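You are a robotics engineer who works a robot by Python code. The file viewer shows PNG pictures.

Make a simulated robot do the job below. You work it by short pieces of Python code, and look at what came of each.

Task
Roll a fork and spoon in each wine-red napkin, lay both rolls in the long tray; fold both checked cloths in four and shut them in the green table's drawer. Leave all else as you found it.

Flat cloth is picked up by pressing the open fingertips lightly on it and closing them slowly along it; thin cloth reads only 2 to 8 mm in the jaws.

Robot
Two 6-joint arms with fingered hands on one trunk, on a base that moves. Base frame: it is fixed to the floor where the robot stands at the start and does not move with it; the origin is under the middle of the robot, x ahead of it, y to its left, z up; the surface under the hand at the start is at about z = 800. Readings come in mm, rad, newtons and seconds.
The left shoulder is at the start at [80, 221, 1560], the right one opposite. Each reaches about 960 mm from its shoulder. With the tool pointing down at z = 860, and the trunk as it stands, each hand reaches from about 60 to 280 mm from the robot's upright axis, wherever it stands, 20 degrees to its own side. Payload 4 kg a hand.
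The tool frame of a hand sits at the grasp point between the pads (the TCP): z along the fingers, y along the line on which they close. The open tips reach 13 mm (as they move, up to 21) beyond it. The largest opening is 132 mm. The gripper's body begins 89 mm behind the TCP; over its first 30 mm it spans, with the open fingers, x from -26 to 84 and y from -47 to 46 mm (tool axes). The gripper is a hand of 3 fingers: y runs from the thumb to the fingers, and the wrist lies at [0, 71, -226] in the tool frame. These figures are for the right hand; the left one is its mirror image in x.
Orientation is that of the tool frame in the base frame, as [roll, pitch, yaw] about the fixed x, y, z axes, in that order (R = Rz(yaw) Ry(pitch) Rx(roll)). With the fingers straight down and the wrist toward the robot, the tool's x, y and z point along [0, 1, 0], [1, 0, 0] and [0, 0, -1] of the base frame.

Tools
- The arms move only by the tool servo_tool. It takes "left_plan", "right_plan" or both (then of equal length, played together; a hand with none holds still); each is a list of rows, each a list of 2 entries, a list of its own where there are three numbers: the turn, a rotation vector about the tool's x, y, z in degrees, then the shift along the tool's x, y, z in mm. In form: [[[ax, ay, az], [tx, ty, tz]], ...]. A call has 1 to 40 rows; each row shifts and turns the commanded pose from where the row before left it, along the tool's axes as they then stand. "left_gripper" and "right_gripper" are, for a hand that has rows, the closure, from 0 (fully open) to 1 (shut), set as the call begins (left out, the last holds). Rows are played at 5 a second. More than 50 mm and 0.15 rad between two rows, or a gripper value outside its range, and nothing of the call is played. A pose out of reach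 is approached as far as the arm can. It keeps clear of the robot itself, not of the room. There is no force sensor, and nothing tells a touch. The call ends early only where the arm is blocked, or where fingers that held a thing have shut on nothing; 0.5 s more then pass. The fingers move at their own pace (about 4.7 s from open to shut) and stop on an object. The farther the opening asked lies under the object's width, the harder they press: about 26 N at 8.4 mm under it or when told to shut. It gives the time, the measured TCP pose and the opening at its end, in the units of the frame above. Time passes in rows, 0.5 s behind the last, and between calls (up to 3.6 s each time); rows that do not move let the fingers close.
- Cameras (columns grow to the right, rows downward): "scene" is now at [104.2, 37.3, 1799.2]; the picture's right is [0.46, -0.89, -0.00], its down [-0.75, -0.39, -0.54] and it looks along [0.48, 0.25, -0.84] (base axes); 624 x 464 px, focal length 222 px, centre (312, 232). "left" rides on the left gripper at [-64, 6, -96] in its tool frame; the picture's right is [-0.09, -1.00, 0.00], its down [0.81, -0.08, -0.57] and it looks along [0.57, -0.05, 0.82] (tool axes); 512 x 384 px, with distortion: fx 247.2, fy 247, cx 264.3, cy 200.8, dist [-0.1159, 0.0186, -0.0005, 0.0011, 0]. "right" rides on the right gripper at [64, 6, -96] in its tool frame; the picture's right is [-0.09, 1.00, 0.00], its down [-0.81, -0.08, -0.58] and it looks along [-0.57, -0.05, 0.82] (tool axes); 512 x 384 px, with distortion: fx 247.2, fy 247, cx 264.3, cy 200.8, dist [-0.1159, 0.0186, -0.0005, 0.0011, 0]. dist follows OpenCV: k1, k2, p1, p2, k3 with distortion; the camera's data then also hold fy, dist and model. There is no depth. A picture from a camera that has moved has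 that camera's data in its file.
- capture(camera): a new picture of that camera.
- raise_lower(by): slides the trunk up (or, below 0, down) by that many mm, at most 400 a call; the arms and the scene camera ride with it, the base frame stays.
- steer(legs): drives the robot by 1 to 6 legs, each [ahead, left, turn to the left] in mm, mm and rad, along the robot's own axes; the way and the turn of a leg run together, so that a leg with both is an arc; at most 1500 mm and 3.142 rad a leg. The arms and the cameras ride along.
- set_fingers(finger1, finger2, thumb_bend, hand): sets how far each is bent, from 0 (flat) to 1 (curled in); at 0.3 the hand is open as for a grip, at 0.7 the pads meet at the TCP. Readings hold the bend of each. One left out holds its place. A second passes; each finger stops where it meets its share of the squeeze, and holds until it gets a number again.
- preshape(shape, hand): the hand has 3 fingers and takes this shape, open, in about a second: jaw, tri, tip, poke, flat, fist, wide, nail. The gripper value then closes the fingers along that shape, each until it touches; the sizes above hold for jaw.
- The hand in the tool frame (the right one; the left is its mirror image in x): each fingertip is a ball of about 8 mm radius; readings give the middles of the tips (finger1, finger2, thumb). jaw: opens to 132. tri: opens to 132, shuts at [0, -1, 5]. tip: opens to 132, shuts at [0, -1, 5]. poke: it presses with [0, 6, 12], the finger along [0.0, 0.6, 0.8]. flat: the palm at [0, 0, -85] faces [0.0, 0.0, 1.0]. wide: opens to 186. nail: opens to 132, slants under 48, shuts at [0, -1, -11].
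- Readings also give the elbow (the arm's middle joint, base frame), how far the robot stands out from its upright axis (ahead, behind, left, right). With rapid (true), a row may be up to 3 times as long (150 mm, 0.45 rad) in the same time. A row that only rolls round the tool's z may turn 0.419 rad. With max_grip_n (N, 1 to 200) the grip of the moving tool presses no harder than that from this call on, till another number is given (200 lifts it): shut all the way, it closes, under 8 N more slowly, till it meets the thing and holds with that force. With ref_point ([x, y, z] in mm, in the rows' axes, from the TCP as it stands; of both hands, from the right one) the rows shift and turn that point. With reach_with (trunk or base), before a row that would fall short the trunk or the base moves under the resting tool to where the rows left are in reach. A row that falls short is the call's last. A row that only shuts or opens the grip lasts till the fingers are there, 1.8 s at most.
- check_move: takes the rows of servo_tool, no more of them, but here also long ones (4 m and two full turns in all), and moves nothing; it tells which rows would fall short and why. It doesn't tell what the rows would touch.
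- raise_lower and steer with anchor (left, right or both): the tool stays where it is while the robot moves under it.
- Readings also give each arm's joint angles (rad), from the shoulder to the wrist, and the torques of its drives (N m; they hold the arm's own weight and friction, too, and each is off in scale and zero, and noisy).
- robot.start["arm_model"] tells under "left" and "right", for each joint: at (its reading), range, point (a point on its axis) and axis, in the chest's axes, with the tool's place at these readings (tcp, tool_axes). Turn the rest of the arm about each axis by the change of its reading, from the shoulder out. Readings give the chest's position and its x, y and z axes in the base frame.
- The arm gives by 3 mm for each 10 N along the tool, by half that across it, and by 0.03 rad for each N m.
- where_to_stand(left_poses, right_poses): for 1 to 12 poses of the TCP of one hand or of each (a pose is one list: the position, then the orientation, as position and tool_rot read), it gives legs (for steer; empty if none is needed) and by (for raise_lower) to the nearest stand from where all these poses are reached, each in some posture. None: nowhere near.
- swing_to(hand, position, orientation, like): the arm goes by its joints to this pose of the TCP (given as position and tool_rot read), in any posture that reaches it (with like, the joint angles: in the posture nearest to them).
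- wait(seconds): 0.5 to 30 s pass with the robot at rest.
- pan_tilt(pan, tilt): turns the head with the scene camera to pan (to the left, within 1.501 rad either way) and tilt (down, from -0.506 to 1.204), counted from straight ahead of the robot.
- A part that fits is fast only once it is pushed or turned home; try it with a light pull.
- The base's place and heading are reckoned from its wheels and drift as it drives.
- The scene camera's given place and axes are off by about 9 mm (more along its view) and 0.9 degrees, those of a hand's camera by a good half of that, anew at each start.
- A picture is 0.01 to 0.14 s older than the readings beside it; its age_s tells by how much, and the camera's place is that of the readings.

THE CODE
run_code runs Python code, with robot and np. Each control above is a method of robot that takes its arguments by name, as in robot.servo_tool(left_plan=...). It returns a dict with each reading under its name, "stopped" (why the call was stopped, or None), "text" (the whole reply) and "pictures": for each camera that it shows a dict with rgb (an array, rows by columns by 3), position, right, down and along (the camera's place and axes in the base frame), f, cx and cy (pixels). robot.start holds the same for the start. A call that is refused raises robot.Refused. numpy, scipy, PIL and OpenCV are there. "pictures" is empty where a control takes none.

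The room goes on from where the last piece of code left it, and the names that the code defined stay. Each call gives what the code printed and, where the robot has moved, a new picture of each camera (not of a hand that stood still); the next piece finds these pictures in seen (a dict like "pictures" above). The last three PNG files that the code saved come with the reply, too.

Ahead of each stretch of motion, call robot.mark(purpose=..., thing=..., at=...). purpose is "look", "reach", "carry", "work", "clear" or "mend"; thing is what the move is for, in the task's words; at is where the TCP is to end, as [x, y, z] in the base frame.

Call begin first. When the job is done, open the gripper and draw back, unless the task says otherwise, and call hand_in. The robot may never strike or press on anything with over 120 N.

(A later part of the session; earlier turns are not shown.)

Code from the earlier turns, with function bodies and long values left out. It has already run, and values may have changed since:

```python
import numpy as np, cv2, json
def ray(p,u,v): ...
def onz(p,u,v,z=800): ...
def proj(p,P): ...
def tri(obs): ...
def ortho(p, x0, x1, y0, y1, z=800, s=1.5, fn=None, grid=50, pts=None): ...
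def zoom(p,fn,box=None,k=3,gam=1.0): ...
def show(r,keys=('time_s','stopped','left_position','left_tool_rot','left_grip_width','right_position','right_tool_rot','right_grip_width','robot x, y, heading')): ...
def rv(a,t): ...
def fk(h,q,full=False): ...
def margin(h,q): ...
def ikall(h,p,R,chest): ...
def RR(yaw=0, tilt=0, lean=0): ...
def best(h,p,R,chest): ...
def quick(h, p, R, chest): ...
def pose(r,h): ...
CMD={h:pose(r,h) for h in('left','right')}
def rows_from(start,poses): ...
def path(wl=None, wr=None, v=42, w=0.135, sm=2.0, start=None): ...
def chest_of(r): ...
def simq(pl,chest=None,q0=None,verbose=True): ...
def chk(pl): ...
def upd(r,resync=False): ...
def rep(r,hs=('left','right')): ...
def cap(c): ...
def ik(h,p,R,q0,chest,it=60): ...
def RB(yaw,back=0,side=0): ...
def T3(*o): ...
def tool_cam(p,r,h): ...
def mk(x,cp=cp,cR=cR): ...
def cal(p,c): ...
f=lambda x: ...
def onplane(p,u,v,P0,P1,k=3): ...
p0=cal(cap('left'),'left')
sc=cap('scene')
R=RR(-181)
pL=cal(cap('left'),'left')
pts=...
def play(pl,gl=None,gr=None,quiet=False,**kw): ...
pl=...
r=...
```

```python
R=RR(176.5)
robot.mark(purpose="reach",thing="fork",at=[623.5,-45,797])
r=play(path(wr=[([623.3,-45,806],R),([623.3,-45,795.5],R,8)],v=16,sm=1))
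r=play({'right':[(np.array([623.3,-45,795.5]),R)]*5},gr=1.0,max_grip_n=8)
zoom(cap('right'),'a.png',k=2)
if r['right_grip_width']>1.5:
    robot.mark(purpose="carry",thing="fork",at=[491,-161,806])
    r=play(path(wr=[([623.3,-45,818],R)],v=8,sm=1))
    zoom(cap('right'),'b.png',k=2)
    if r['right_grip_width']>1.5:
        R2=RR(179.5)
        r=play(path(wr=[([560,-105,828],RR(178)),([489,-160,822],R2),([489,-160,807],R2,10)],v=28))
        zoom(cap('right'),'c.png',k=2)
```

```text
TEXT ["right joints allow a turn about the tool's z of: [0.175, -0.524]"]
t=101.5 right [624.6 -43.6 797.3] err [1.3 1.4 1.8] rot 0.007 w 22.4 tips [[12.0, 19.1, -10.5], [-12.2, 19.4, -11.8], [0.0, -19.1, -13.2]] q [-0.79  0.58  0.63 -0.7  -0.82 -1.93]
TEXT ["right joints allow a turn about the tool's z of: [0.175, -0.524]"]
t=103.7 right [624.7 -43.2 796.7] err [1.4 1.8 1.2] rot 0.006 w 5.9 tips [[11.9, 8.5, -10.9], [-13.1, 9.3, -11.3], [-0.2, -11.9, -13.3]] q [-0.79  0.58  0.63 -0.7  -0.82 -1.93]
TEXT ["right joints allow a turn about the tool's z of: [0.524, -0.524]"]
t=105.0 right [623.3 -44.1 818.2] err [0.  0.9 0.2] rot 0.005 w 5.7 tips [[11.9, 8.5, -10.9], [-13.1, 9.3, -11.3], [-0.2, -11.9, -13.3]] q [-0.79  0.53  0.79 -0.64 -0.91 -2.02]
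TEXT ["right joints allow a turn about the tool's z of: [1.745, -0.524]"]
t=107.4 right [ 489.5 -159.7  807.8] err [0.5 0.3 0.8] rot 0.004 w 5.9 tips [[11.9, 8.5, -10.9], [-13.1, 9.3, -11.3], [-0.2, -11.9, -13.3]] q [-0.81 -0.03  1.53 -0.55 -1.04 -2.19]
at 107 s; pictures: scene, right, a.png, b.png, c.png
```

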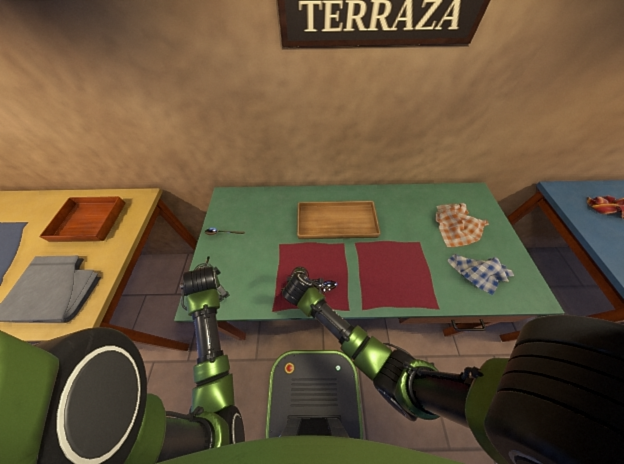

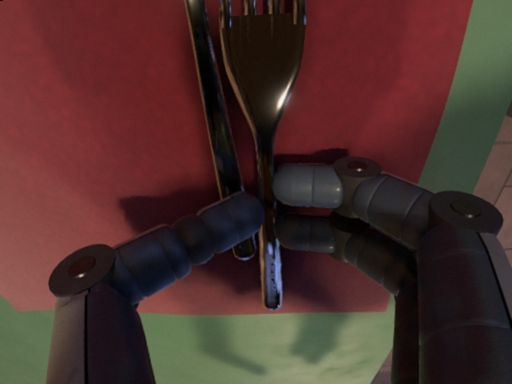

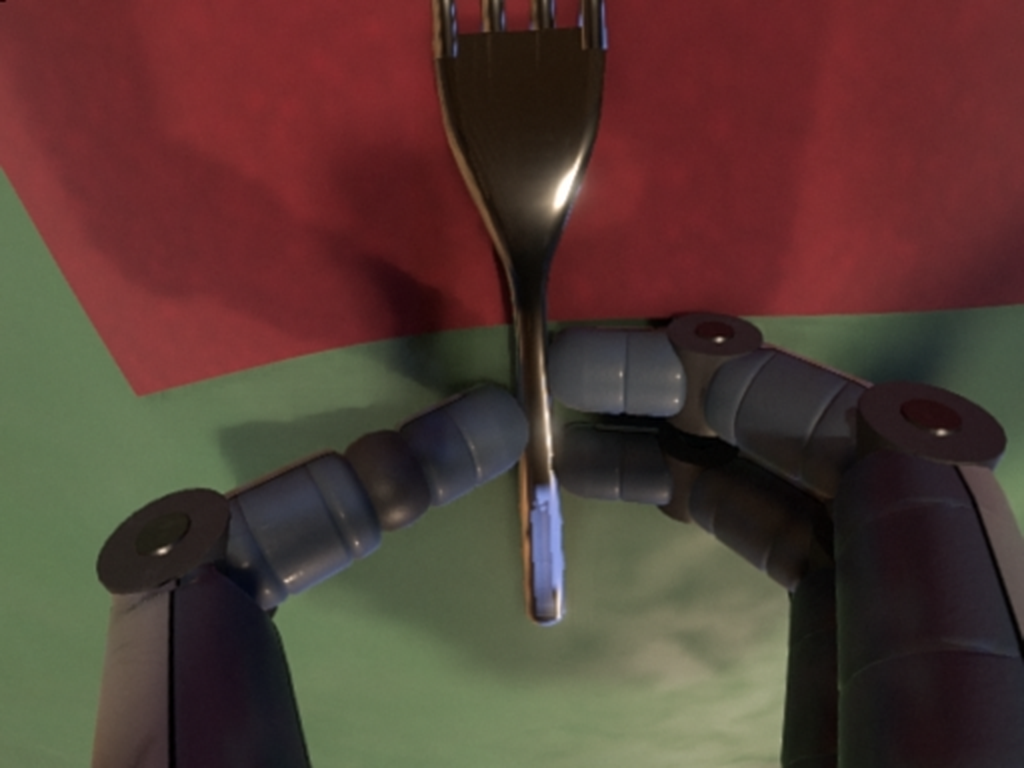

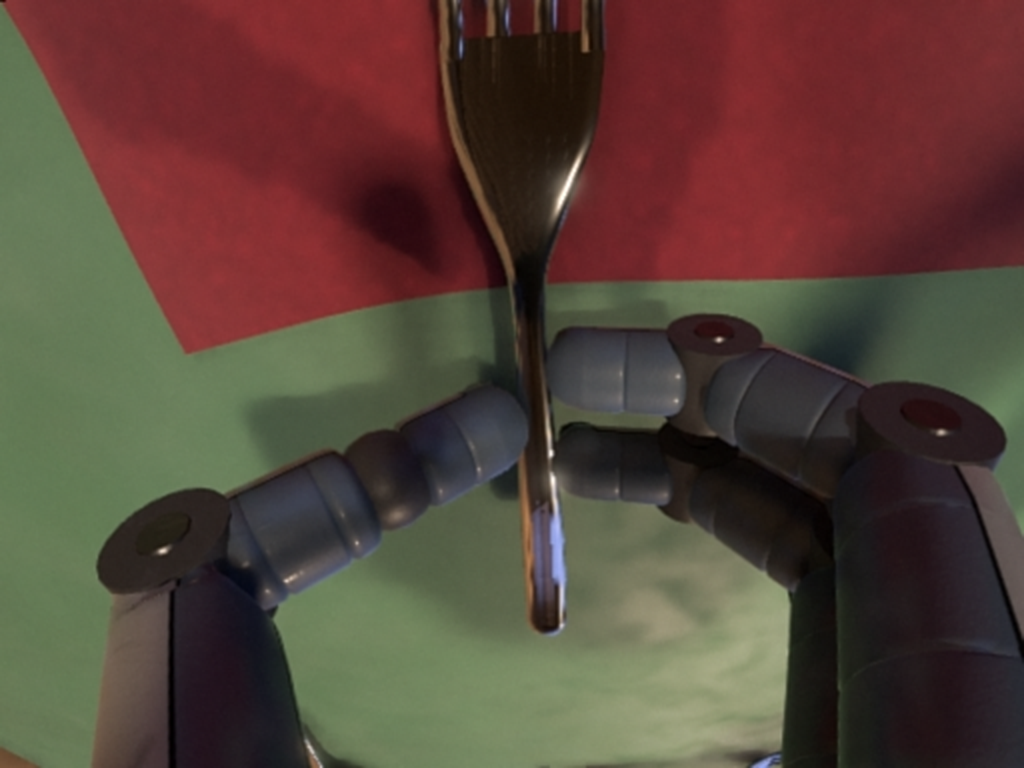

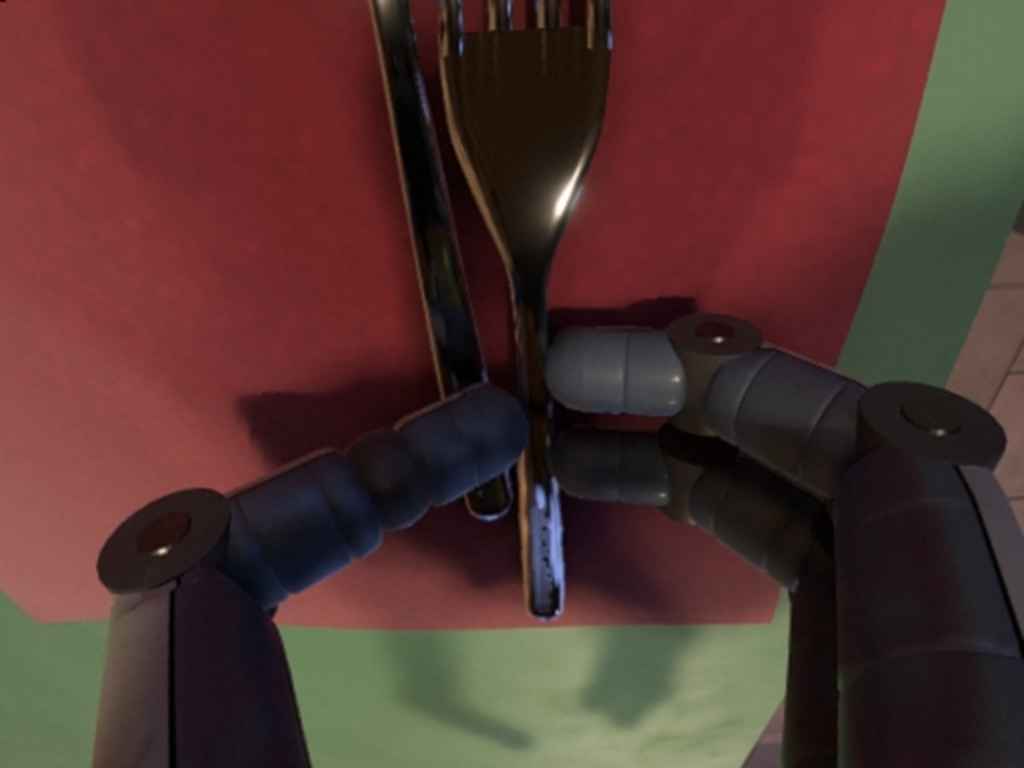

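```python
_play=play
def play(pl,gl=None,gr=None,quiet=False,**kw):
    n=len(next(iter(pl.values())));r=None
    for i in range(0,n,40):
        a={h+'_plan':rows_from(CMD[h],o[i:i+40]) for h,o in pl.items()}
        if i==0:
            if gl is not None:a['left_gripper']=float(gl)
            if gr is not None:a['right_gripper']=float(gr)
        r=upd(robot.servo_tool(**a,**kw))
        for h,o in pl.items(): CMD[h]=o[min(i+40,n)-1]
        extra=[l for l in r['text'].split('\n') if l.strip() and 'joints allow' not in l and not any(l.startswith(k) for k in('time_s','left_','right_','trunk','robot x','stands','chest','head'))]
        if extra: print('TEXT',extra)
        if r['stopped'] or 'measured one' in r['text']:
            print('STOPPED',r['stopped'])
            for h in pl: CMD[h]=pose(r,h)
            break
    if not quiet: rep(r,pl.keys())
    return r
def hold(n,hs=('left','right')): return {h:[CMD[h]]*n for h in hs}
robot.mark(purpose="clear",thing="fork",at=[480,-180,850])
r=play(hold(2,['right']),gr=0.84)
r=play(path(wr=[([489,-160,835],RR(179.5)),([478,-185,855],RR(179))],v=22,sm=1))
r=upd(robot.preshape(shape='jaw',hand='right'))
robot.mark(purpose="reach",thing="wine-red napkin",at=[430,-305,860])
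pl=path(wl=[([445,-75,862],RR(-180))],wr=[([432,-305,862],RR(177))],v=14);simq(pl)
if chk(pl):
    r=play(pl,gl=0.76,gr=0.76)
    pL=cal(cap('left'),'left');pR=cal(cap('right'),'right')
    ortho(pL,360,600,-400,20,s=3,z=802,fn='a.png',grid=25);ortho(pR,360,600,-400,20,s=3,z=802,fn='b.png',grid=25)
```

```text
t=108.7 right [ 489.6 -159.6  807.8] err [0.6 0.4 0.8] rot 0.004 w 20.7 tips [[11.3, 18.3, -11.4], [-12.1, 17.4, -11.3], [-0.1, -19.1, -12.6]] q [-0.81 -0.03  1.53 -0.55 -1.04 -2.19]
t=110.1 right [ 477.9 -184.4  855.3] err [-0.1  0.6  0.3] rot 0.004 w 20.9 tips [[11.3, 18.3, -11.4], [-12.9, 18.3, -10.7], [-0.1, -19.1, -12.6]] q [-0.78 -0.11  1.75 -0.51 -1.15 -2.29]
left 18 rows maxerr 0.001 min [-0.42 -0.42  2.02 -0.34 -1.06 -2.77] max [ 0.3  -0.32  2.06 -0.24 -0.99 -2.59] maxstep 0.05
right 18 rows maxerr 0.001 min [-0.77 -0.39  1.75 -0.5  -1.15 -2.48] max [-0.54 -0.11  2.   -0.4  -1.04 -2.29] maxstep 0.02
check: every row is in reach
t=116.1 left [445.  -74.9 861.8] err [ 0.   0.1 -0.2] rot 0.003 w 31.0 tips [[-12.2, 24.4, 5.7], [12.4, 24.5, 5.7], [-0.2, -25.5, 3.7]] q [-0.43 -0.41  2.03 -0.35 -1.   -2.59]
t=116.1 right [ 432.4 -303.4  862. ] err [0.4 1.6 0. ] rot 0.003 w 31.7 tips [[12.3, 24.0, 5.5], [-11.6, 23.7, 4.4], [0.4, -24.7, 3.9]] q [-0.55 -0.39  2.01 -0.41 -1.04 -2.47]
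at 116 s; pictures: scene, right, left, a.png, b.png
```

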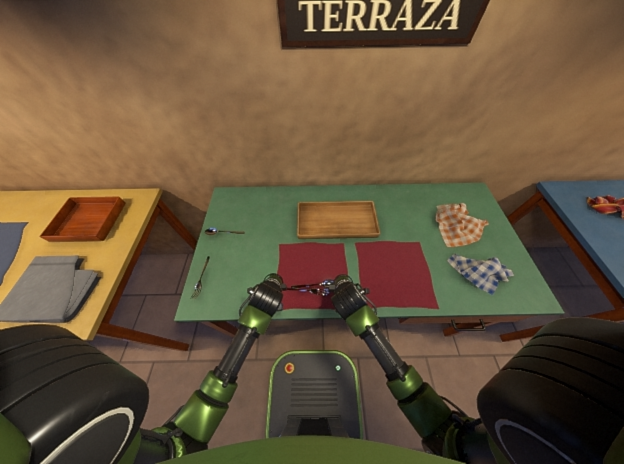

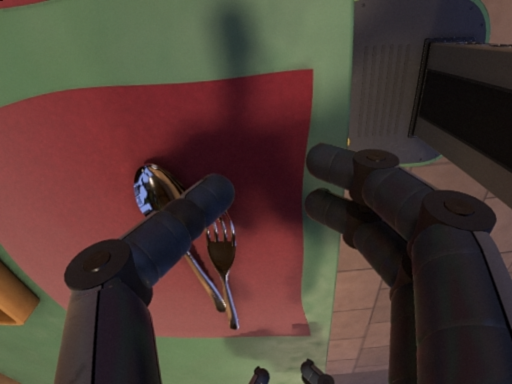

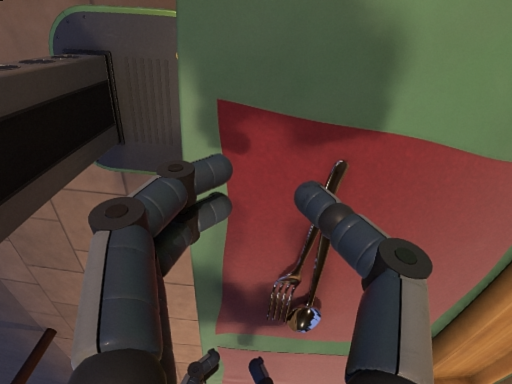

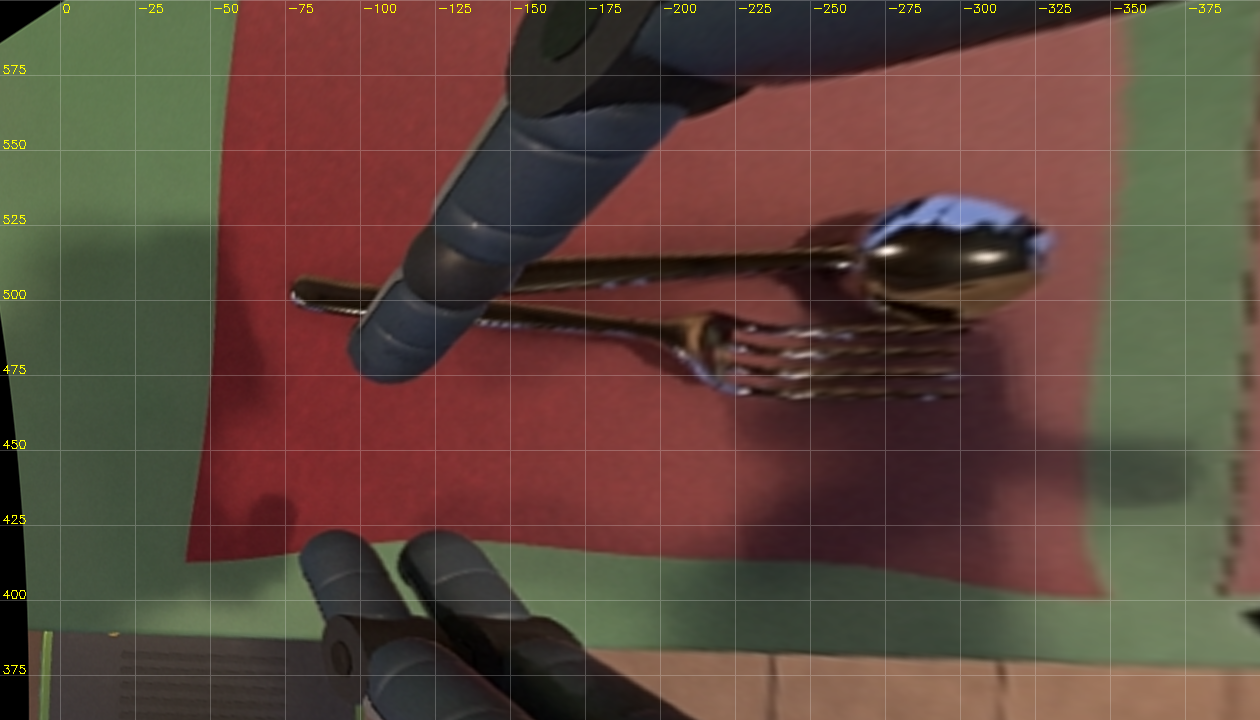

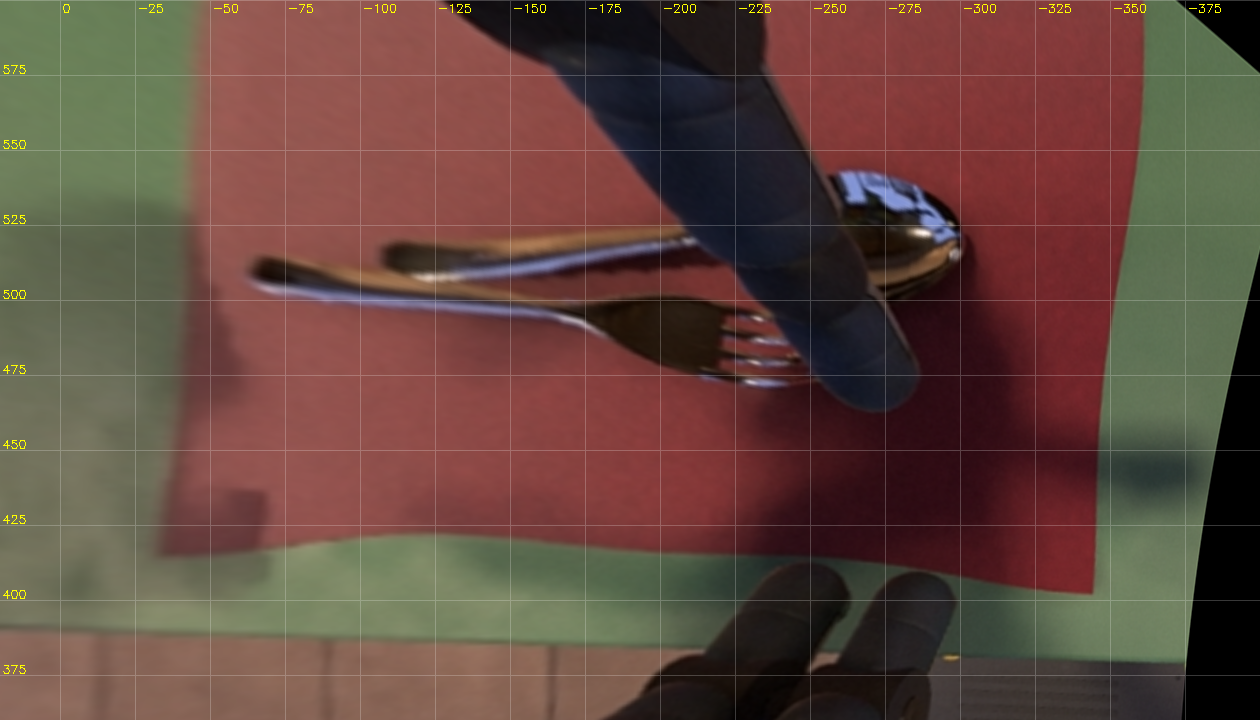

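```python
RL=RR(-180);RRt=RR(176)
robot.mark(purpose="reach",thing="wine-red napkin",at=[436,-314,814])
r=play(path(wl=[([447,-71,828],RL),([447,-71,813],RL,7)],wr=[([436,-315,828],RRt),([436,-315,813],RRt,7)],v=18,sm=1))
print(r['left_joint torques'],r['right_joint torques'])
n=6
pl={'left':[(np.array([447+17*min(1,(i+1)/5),-71,813]),RL) for i in range(n)],'right':[(np.array([436+17*min(1,(i+1)/5),-315-1.2*min(1,(i+1)/5),813]),RRt) for i in range(n)]}
r=play(pl,gl=1,gr=1,max_grip_n=18)
zoom(cap('left'),'a.png',k=2);zoom(cap('right'),'b.png',k=2)
```

```text
t=117.9 left [447.1 -71.2 815.1] err [ 0.1 -0.2  2.1] rot 0.003 w 31.0 tips [[-12.6, 24.5, 5.1], [12.8, 23.6, 5.0], [-0.2, -25.5, 3.7]] q [-0.41 -0.39  1.87 -0.36 -0.87 -2.55]
t=117.9 right [ 435.9 -313.7  815. ] err [-0.1  1.3  2. ] rot 0.003 w 32.1 tips [[12.3, 24.0, 5.5], [-11.4, 23.0, 5.2], [0.4, -24.7, 3.9]] q [-0.5  -0.38  1.86 -0.43 -0.91 -2.44]
[-0.34, 0.94, 0.84, 5.92, 0.1, 0.14, 0.07] [-1.19, 1.45, 0.42, 5.68, 0.07, 0.37, -0.08]
t=119.8 left [464.  -71.8 815.6] err [ 0.  -0.8  2.6] rot 0.002 w 0.0 tips [[-12.3, 6.8, 6.5], [12.0, 6.1, 5.8], [0.4, -9.1, 4.7]] q [-0.38 -0.35  1.85 -0.34 -0.87 -2.59]
t=119.8 right [ 452.9 -314.6  816.2] err [-0.1  1.6  3.2] rot 0.008 w 0.0 tips [[12.0, 6.2, 6.0], [-12.1, 6.3, 5.7], [-0.2, -7.3, 5.2]] q [-0.47 -0.34  1.84 -0.41 -0.9  -2.48]
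at 120 s; pictures: scene, right, left, a.png, b.png
```

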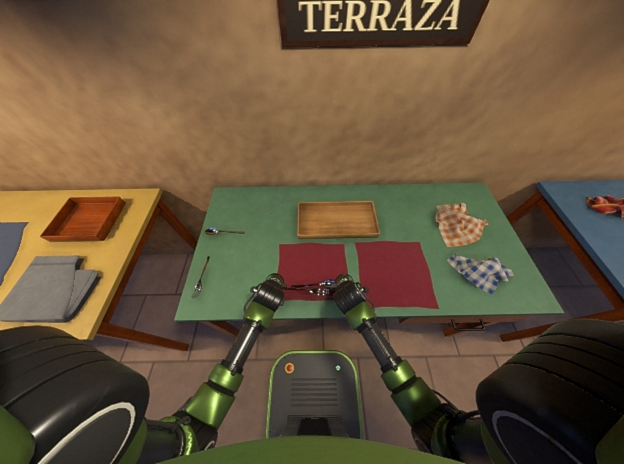

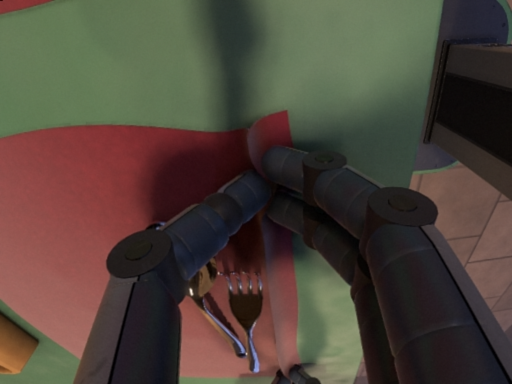

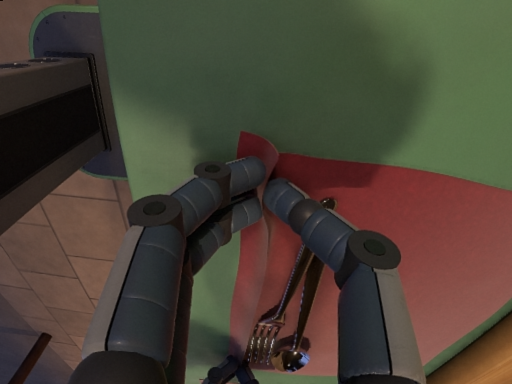

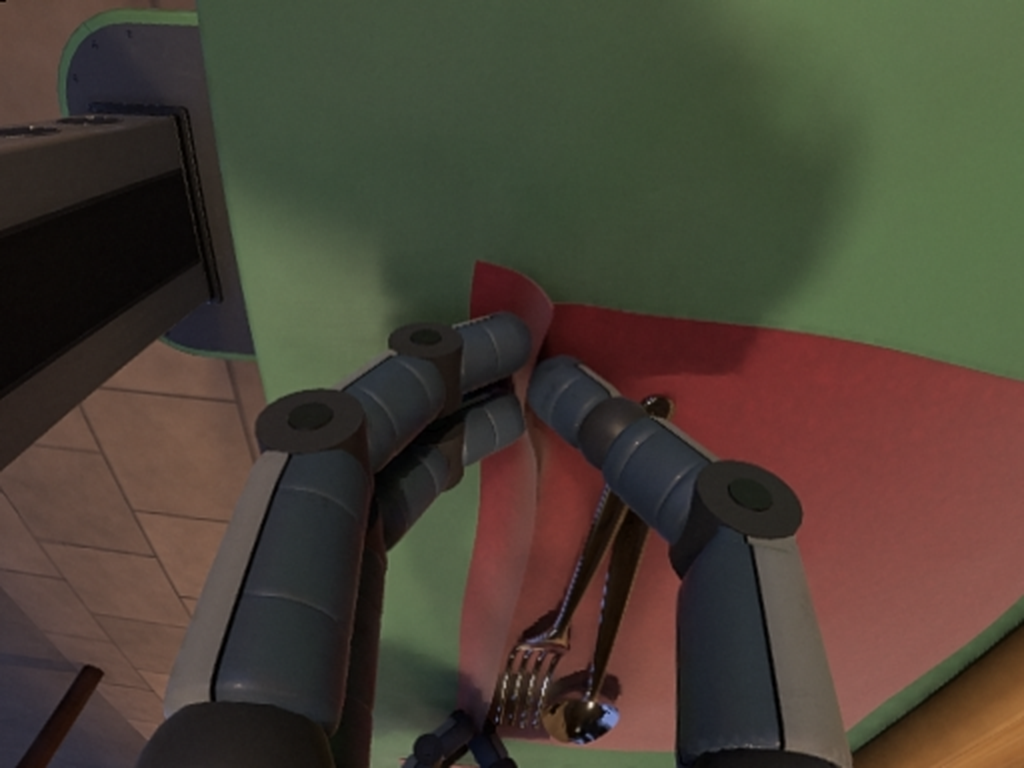

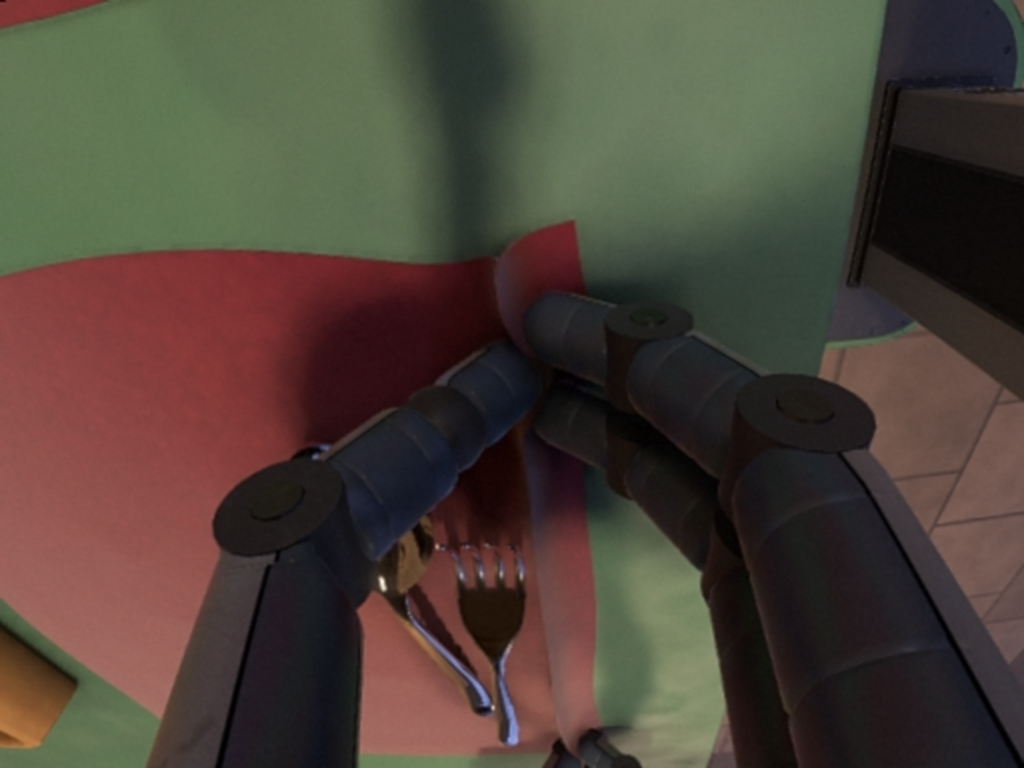

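```python
robot.mark(purpose="work",thing="wine-red napkin",at=[527,-318,836])
pl=path(wl=[([468,-70,834],RL),([490,-70,846],RR(-180,-6)),([522,-72,838],RR(-180,-14))],
        wr=[([458,-317,834],RRt),([485,-318,846],RR(176,-6)),([526,-320,840],RR(176,-14))],v=11,sm=2);simq(pl)
if chk(pl):
    r=play(pl)
    zoom(cap('left'),'a.png',k=2);zoom(cap('right'),'b.png',k=2);zoom(cap('scene'),'c.png',box=(240,220,400,330),k=7)
```

```text
left 11 rows maxerr 0.001 min [-0.37 -0.34  1.69 -0.33 -1.19 -2.84] max [-0.25 -0.07  1.88 -0.13 -0.87 -2.61] maxstep 0.05
right 11 rows maxerr 0.001 min [-0.46 -0.33  1.65 -0.4  -1.2  -2.78] max [-0.3  -0.02  1.87 -0.15 -0.91 -2.49] maxstep 0.05
check: every row is in reach
t=122.7 left [522.3 -72.8 838.7] err [ 0.3 -0.8  0.7] rot 0.008 w 0.0 tips [[-12.3, 6.8, 6.5], [12.0, 6.1, 5.8], [0.2, -8.5, 4.5]] q [-0.25 -0.09  1.72 -0.13 -1.19 -2.84]
t=122.7 right [ 526.2 -318.1  840.4] err [0.2 1.9 0.4] rot 0.004 w 0.0 tips [[12.4, 4.8, 5.2], [-12.5, 5.1, 6.0], [0.2, -5.9, 3.5]] q [-0.3  -0.04  1.67 -0.16 -1.2  -2.78]
at 123 s; pictures: scene, right, left, a.png, b.png, c.png
```

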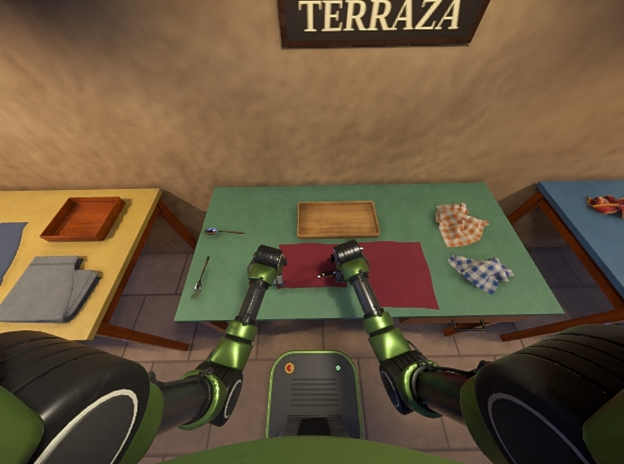

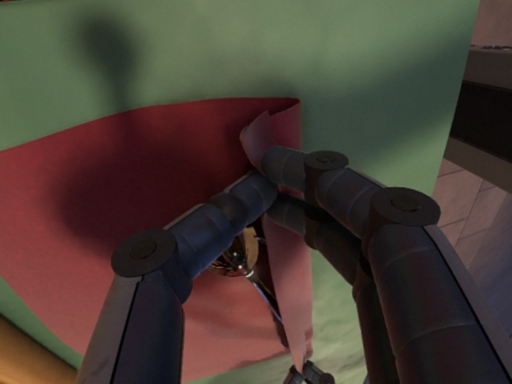

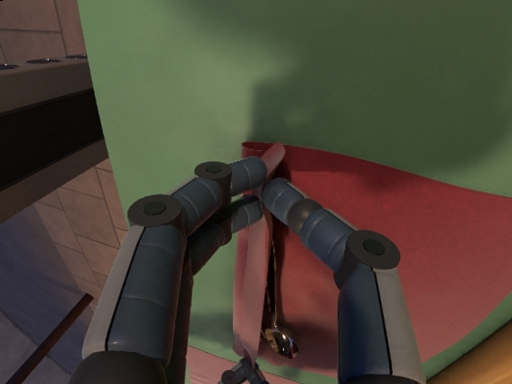

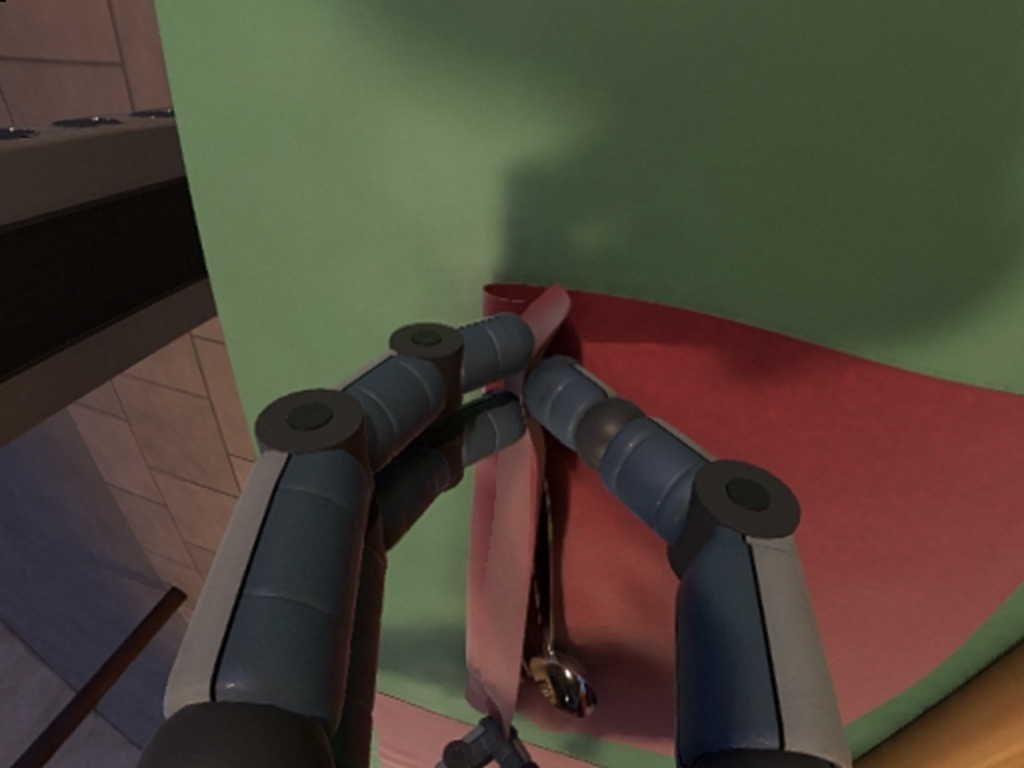

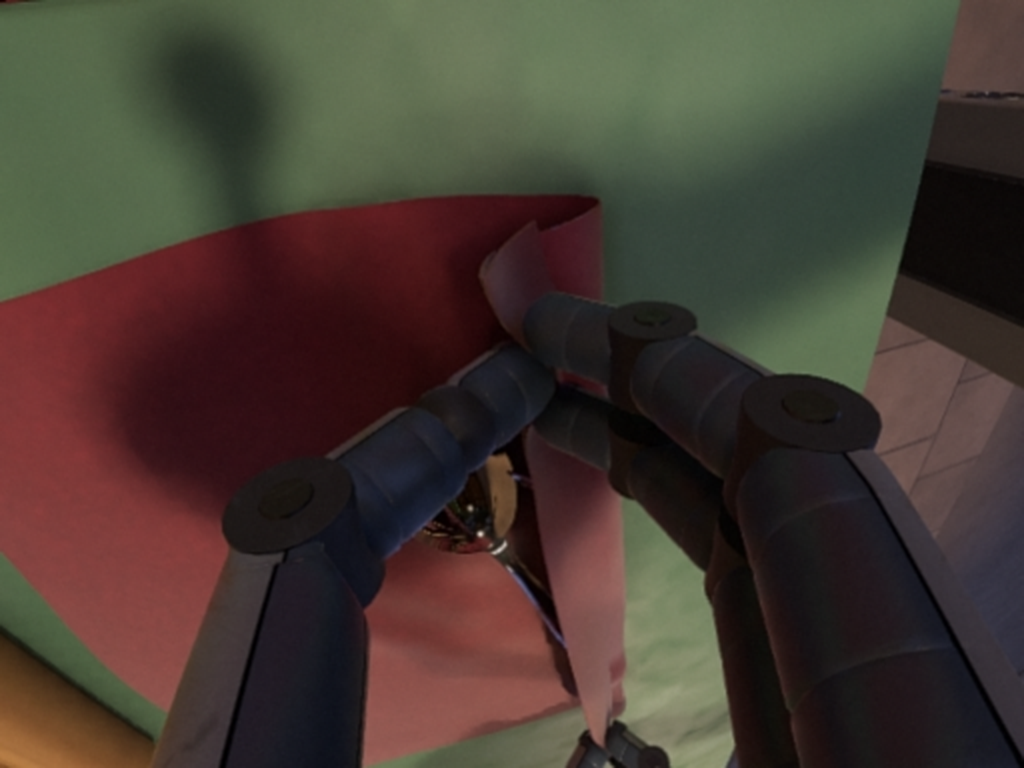

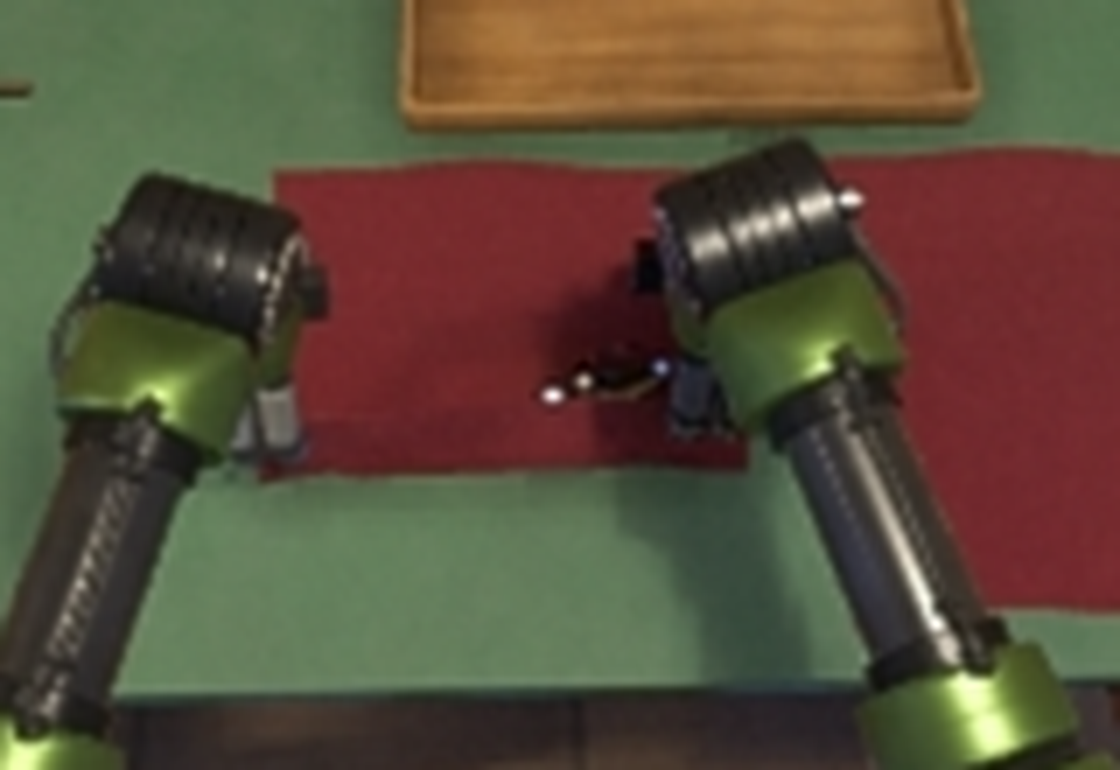

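```python
pL=cal(cap('left'),'left');pR=cal(cap('right'),'right');sc=cap('scene')
ortho(pL,450,660,-400,20,s=3,z=812,fn='a.png',grid=25);ortho(pR,450,660,-400,20,s=3,z=812,fn='b.png',grid=25);ortho(sc,450,760,-400,20,s=3,z=808,fn='c.png',grid=25)
```

```text
at 123 s; pictures: a.png, b.png, c.png
```

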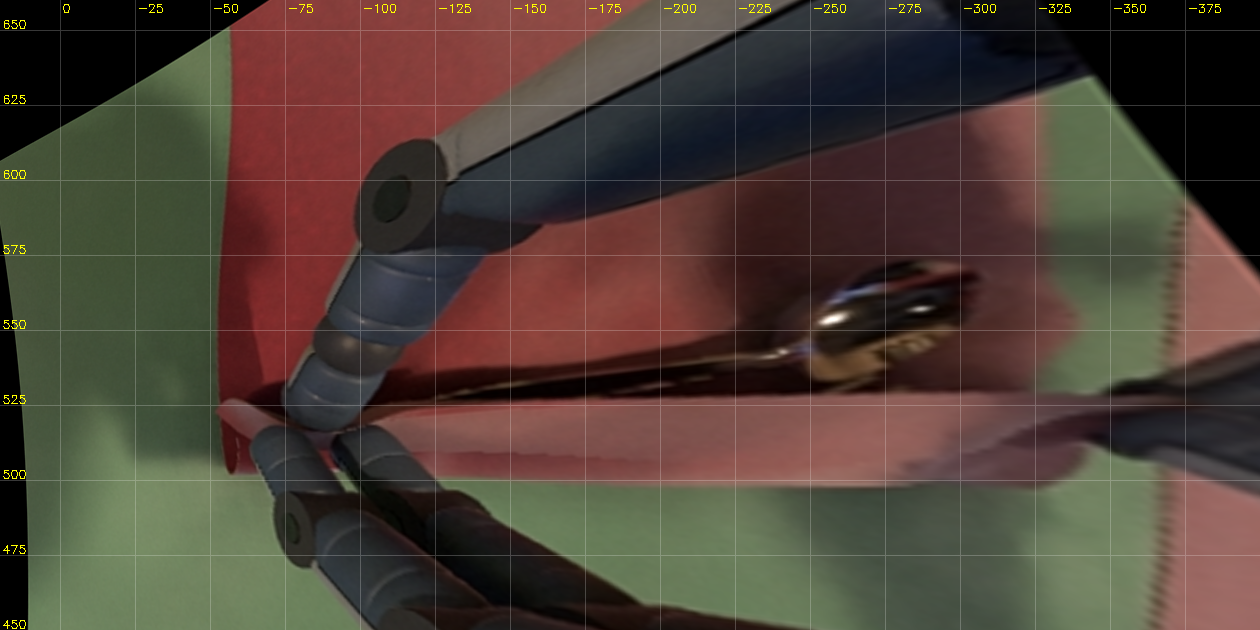

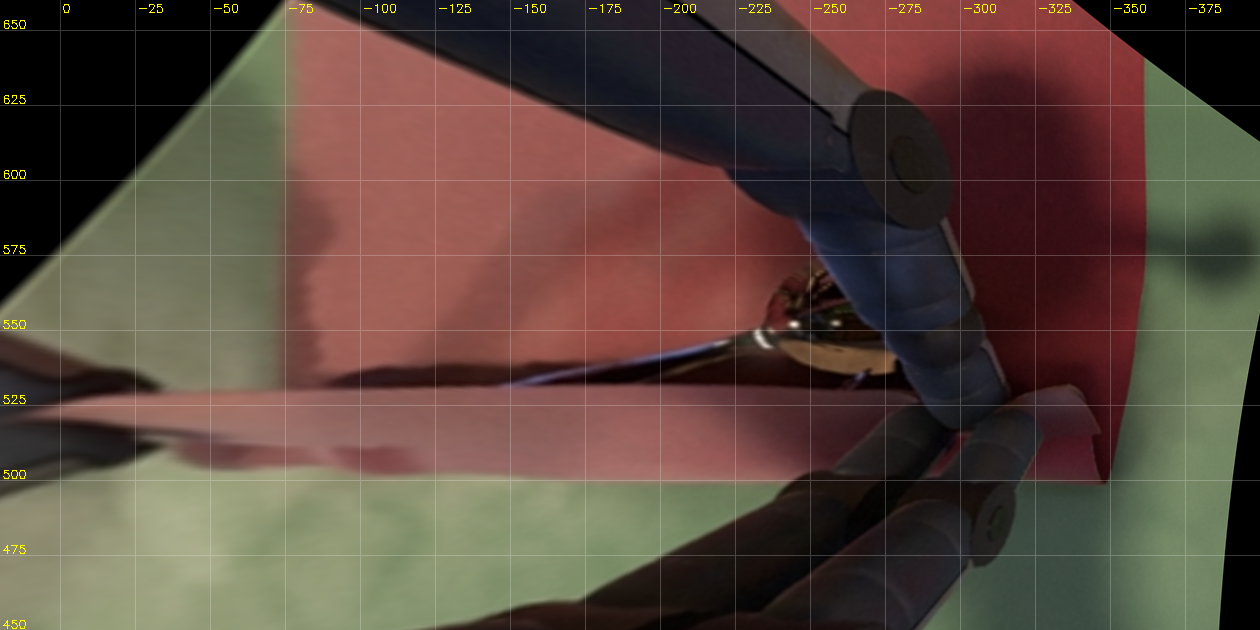

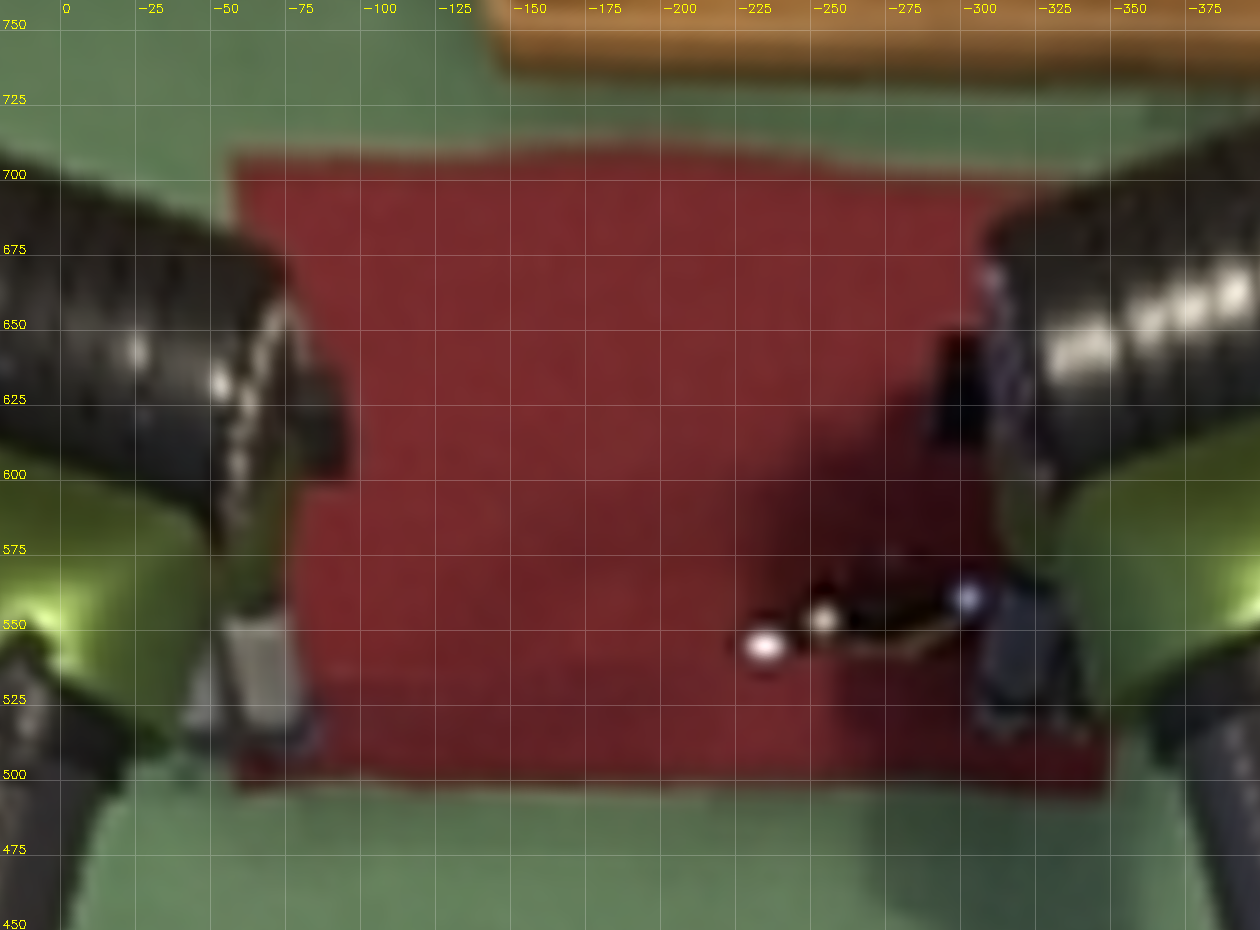

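```python
pl=path(wl=[([540,-71,823],RR(-180,-16))],wr=[([544,-321,828],RR(176,-16))],v=9,sm=1);simq(pl)
r=play(pl)
robot.mark(purpose="clear",thing="wine-red napkin",at=[560,-300,875])
r=play(hold(2),gl=0.8,gr=0.8)
pl=path(wl=[([552,-71,845],RR(-180,-10)),([565,-75,875],RR(-180))],wr=[([556,-321,850],RR(176,-10)),([550,-290,875],RR(177))],v=14,sm=1)
r=play(pl,gr=0.3)
pL=cal(cap('left'),'left');pR=cal(cap('right'),'right');sc=cap('scene')
zoom(pL,'a.png',k=2);zoom(pR,'b.png',k=2);ortho(pR,450,660,-400,20,s=3,z=812,fn='c.png',grid=25)
```

```text
left 4 rows maxerr 0.000 min [-0.24 -0.06  1.58 -0.13 -1.19 -2.86] max [-0.23 -0.    1.68 -0.11 -1.17 -2.84] maxstep 0.04
right 4 rows maxerr 0.001 min [-0.29 -0.02  1.54 -0.15 -1.2  -2.8 ] max [-0.28  0.04  1.64 -0.14 -1.19 -2.78] maxstep 0.04
t=124.0 left [540.2 -73.1 823.4] err [ 0.2 -2.1  0.4] rot 0.007 w 0.0 tips [[-12.3, 6.8, 6.5], [12.0, 6.1, 5.8], [0.2, -8.5, 4.5]] q [-0.23 -0.01  1.6  -0.11 -1.18 -2.85]
t=124.0 right [ 544.8 -318.2  829.1] err [0.8 2.8 1.1] rot 0.007 w 0.0 tips [[12.4, 4.8, 5.2], [-12.1, 5.4, 5.3], [0.2, -5.9, 3.5]] q [-0.28  0.03  1.56 -0.13 -1.19 -2.8 ]
t=125.2 left [540.7 -70.8 822.5] err [ 0.7  0.2 -0.5] rot 0.002 w 26.4 tips [[-11.9, 20.9, 5.1], [11.2, 20.6, 5.1], [-0.5, -22.3, 3.5]] q [-0.23 -0.01  1.59 -0.11 -1.17 -2.86]
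t=125.2 right [ 544.3 -320.   827.9] err [ 0.3  1.  -0.1] rot 0.002 w 26.6 tips [[11.8, 20.7, 4.9], [-12.5, 20.8, 6.2], [-0.3, -23.3, 4.1]] q [-0.28  0.03  1.56 -0.14 -1.19 -2.8 ]
t=127.0 left [566.1 -75.3 874.9] err [ 1.1 -0.3 -0.1] rot 0.003 w 26.4 tips [[-11.9, 20.9, 5.1], [11.2, 20.6, 5.1], [-0.5, -22.3, 3.5]] q [-0.27 -0.12  1.82 -0.22 -1.04 -2.79]
t=127.0 right [ 550.2 -288.8  874.8] err [ 0.2  1.2 -0.2] rot 0.003 w 92.8 tips [[11.6, 54.6, 4.4], [-12.4, 54.4, 5.4], [-0.3, -54.6, 4.3]] q [-0.42 -0.09  1.8  -0.31 -1.07 -2.65]
at 127 s; pictures: scene, right, left, a.png, b.png, c.png
```

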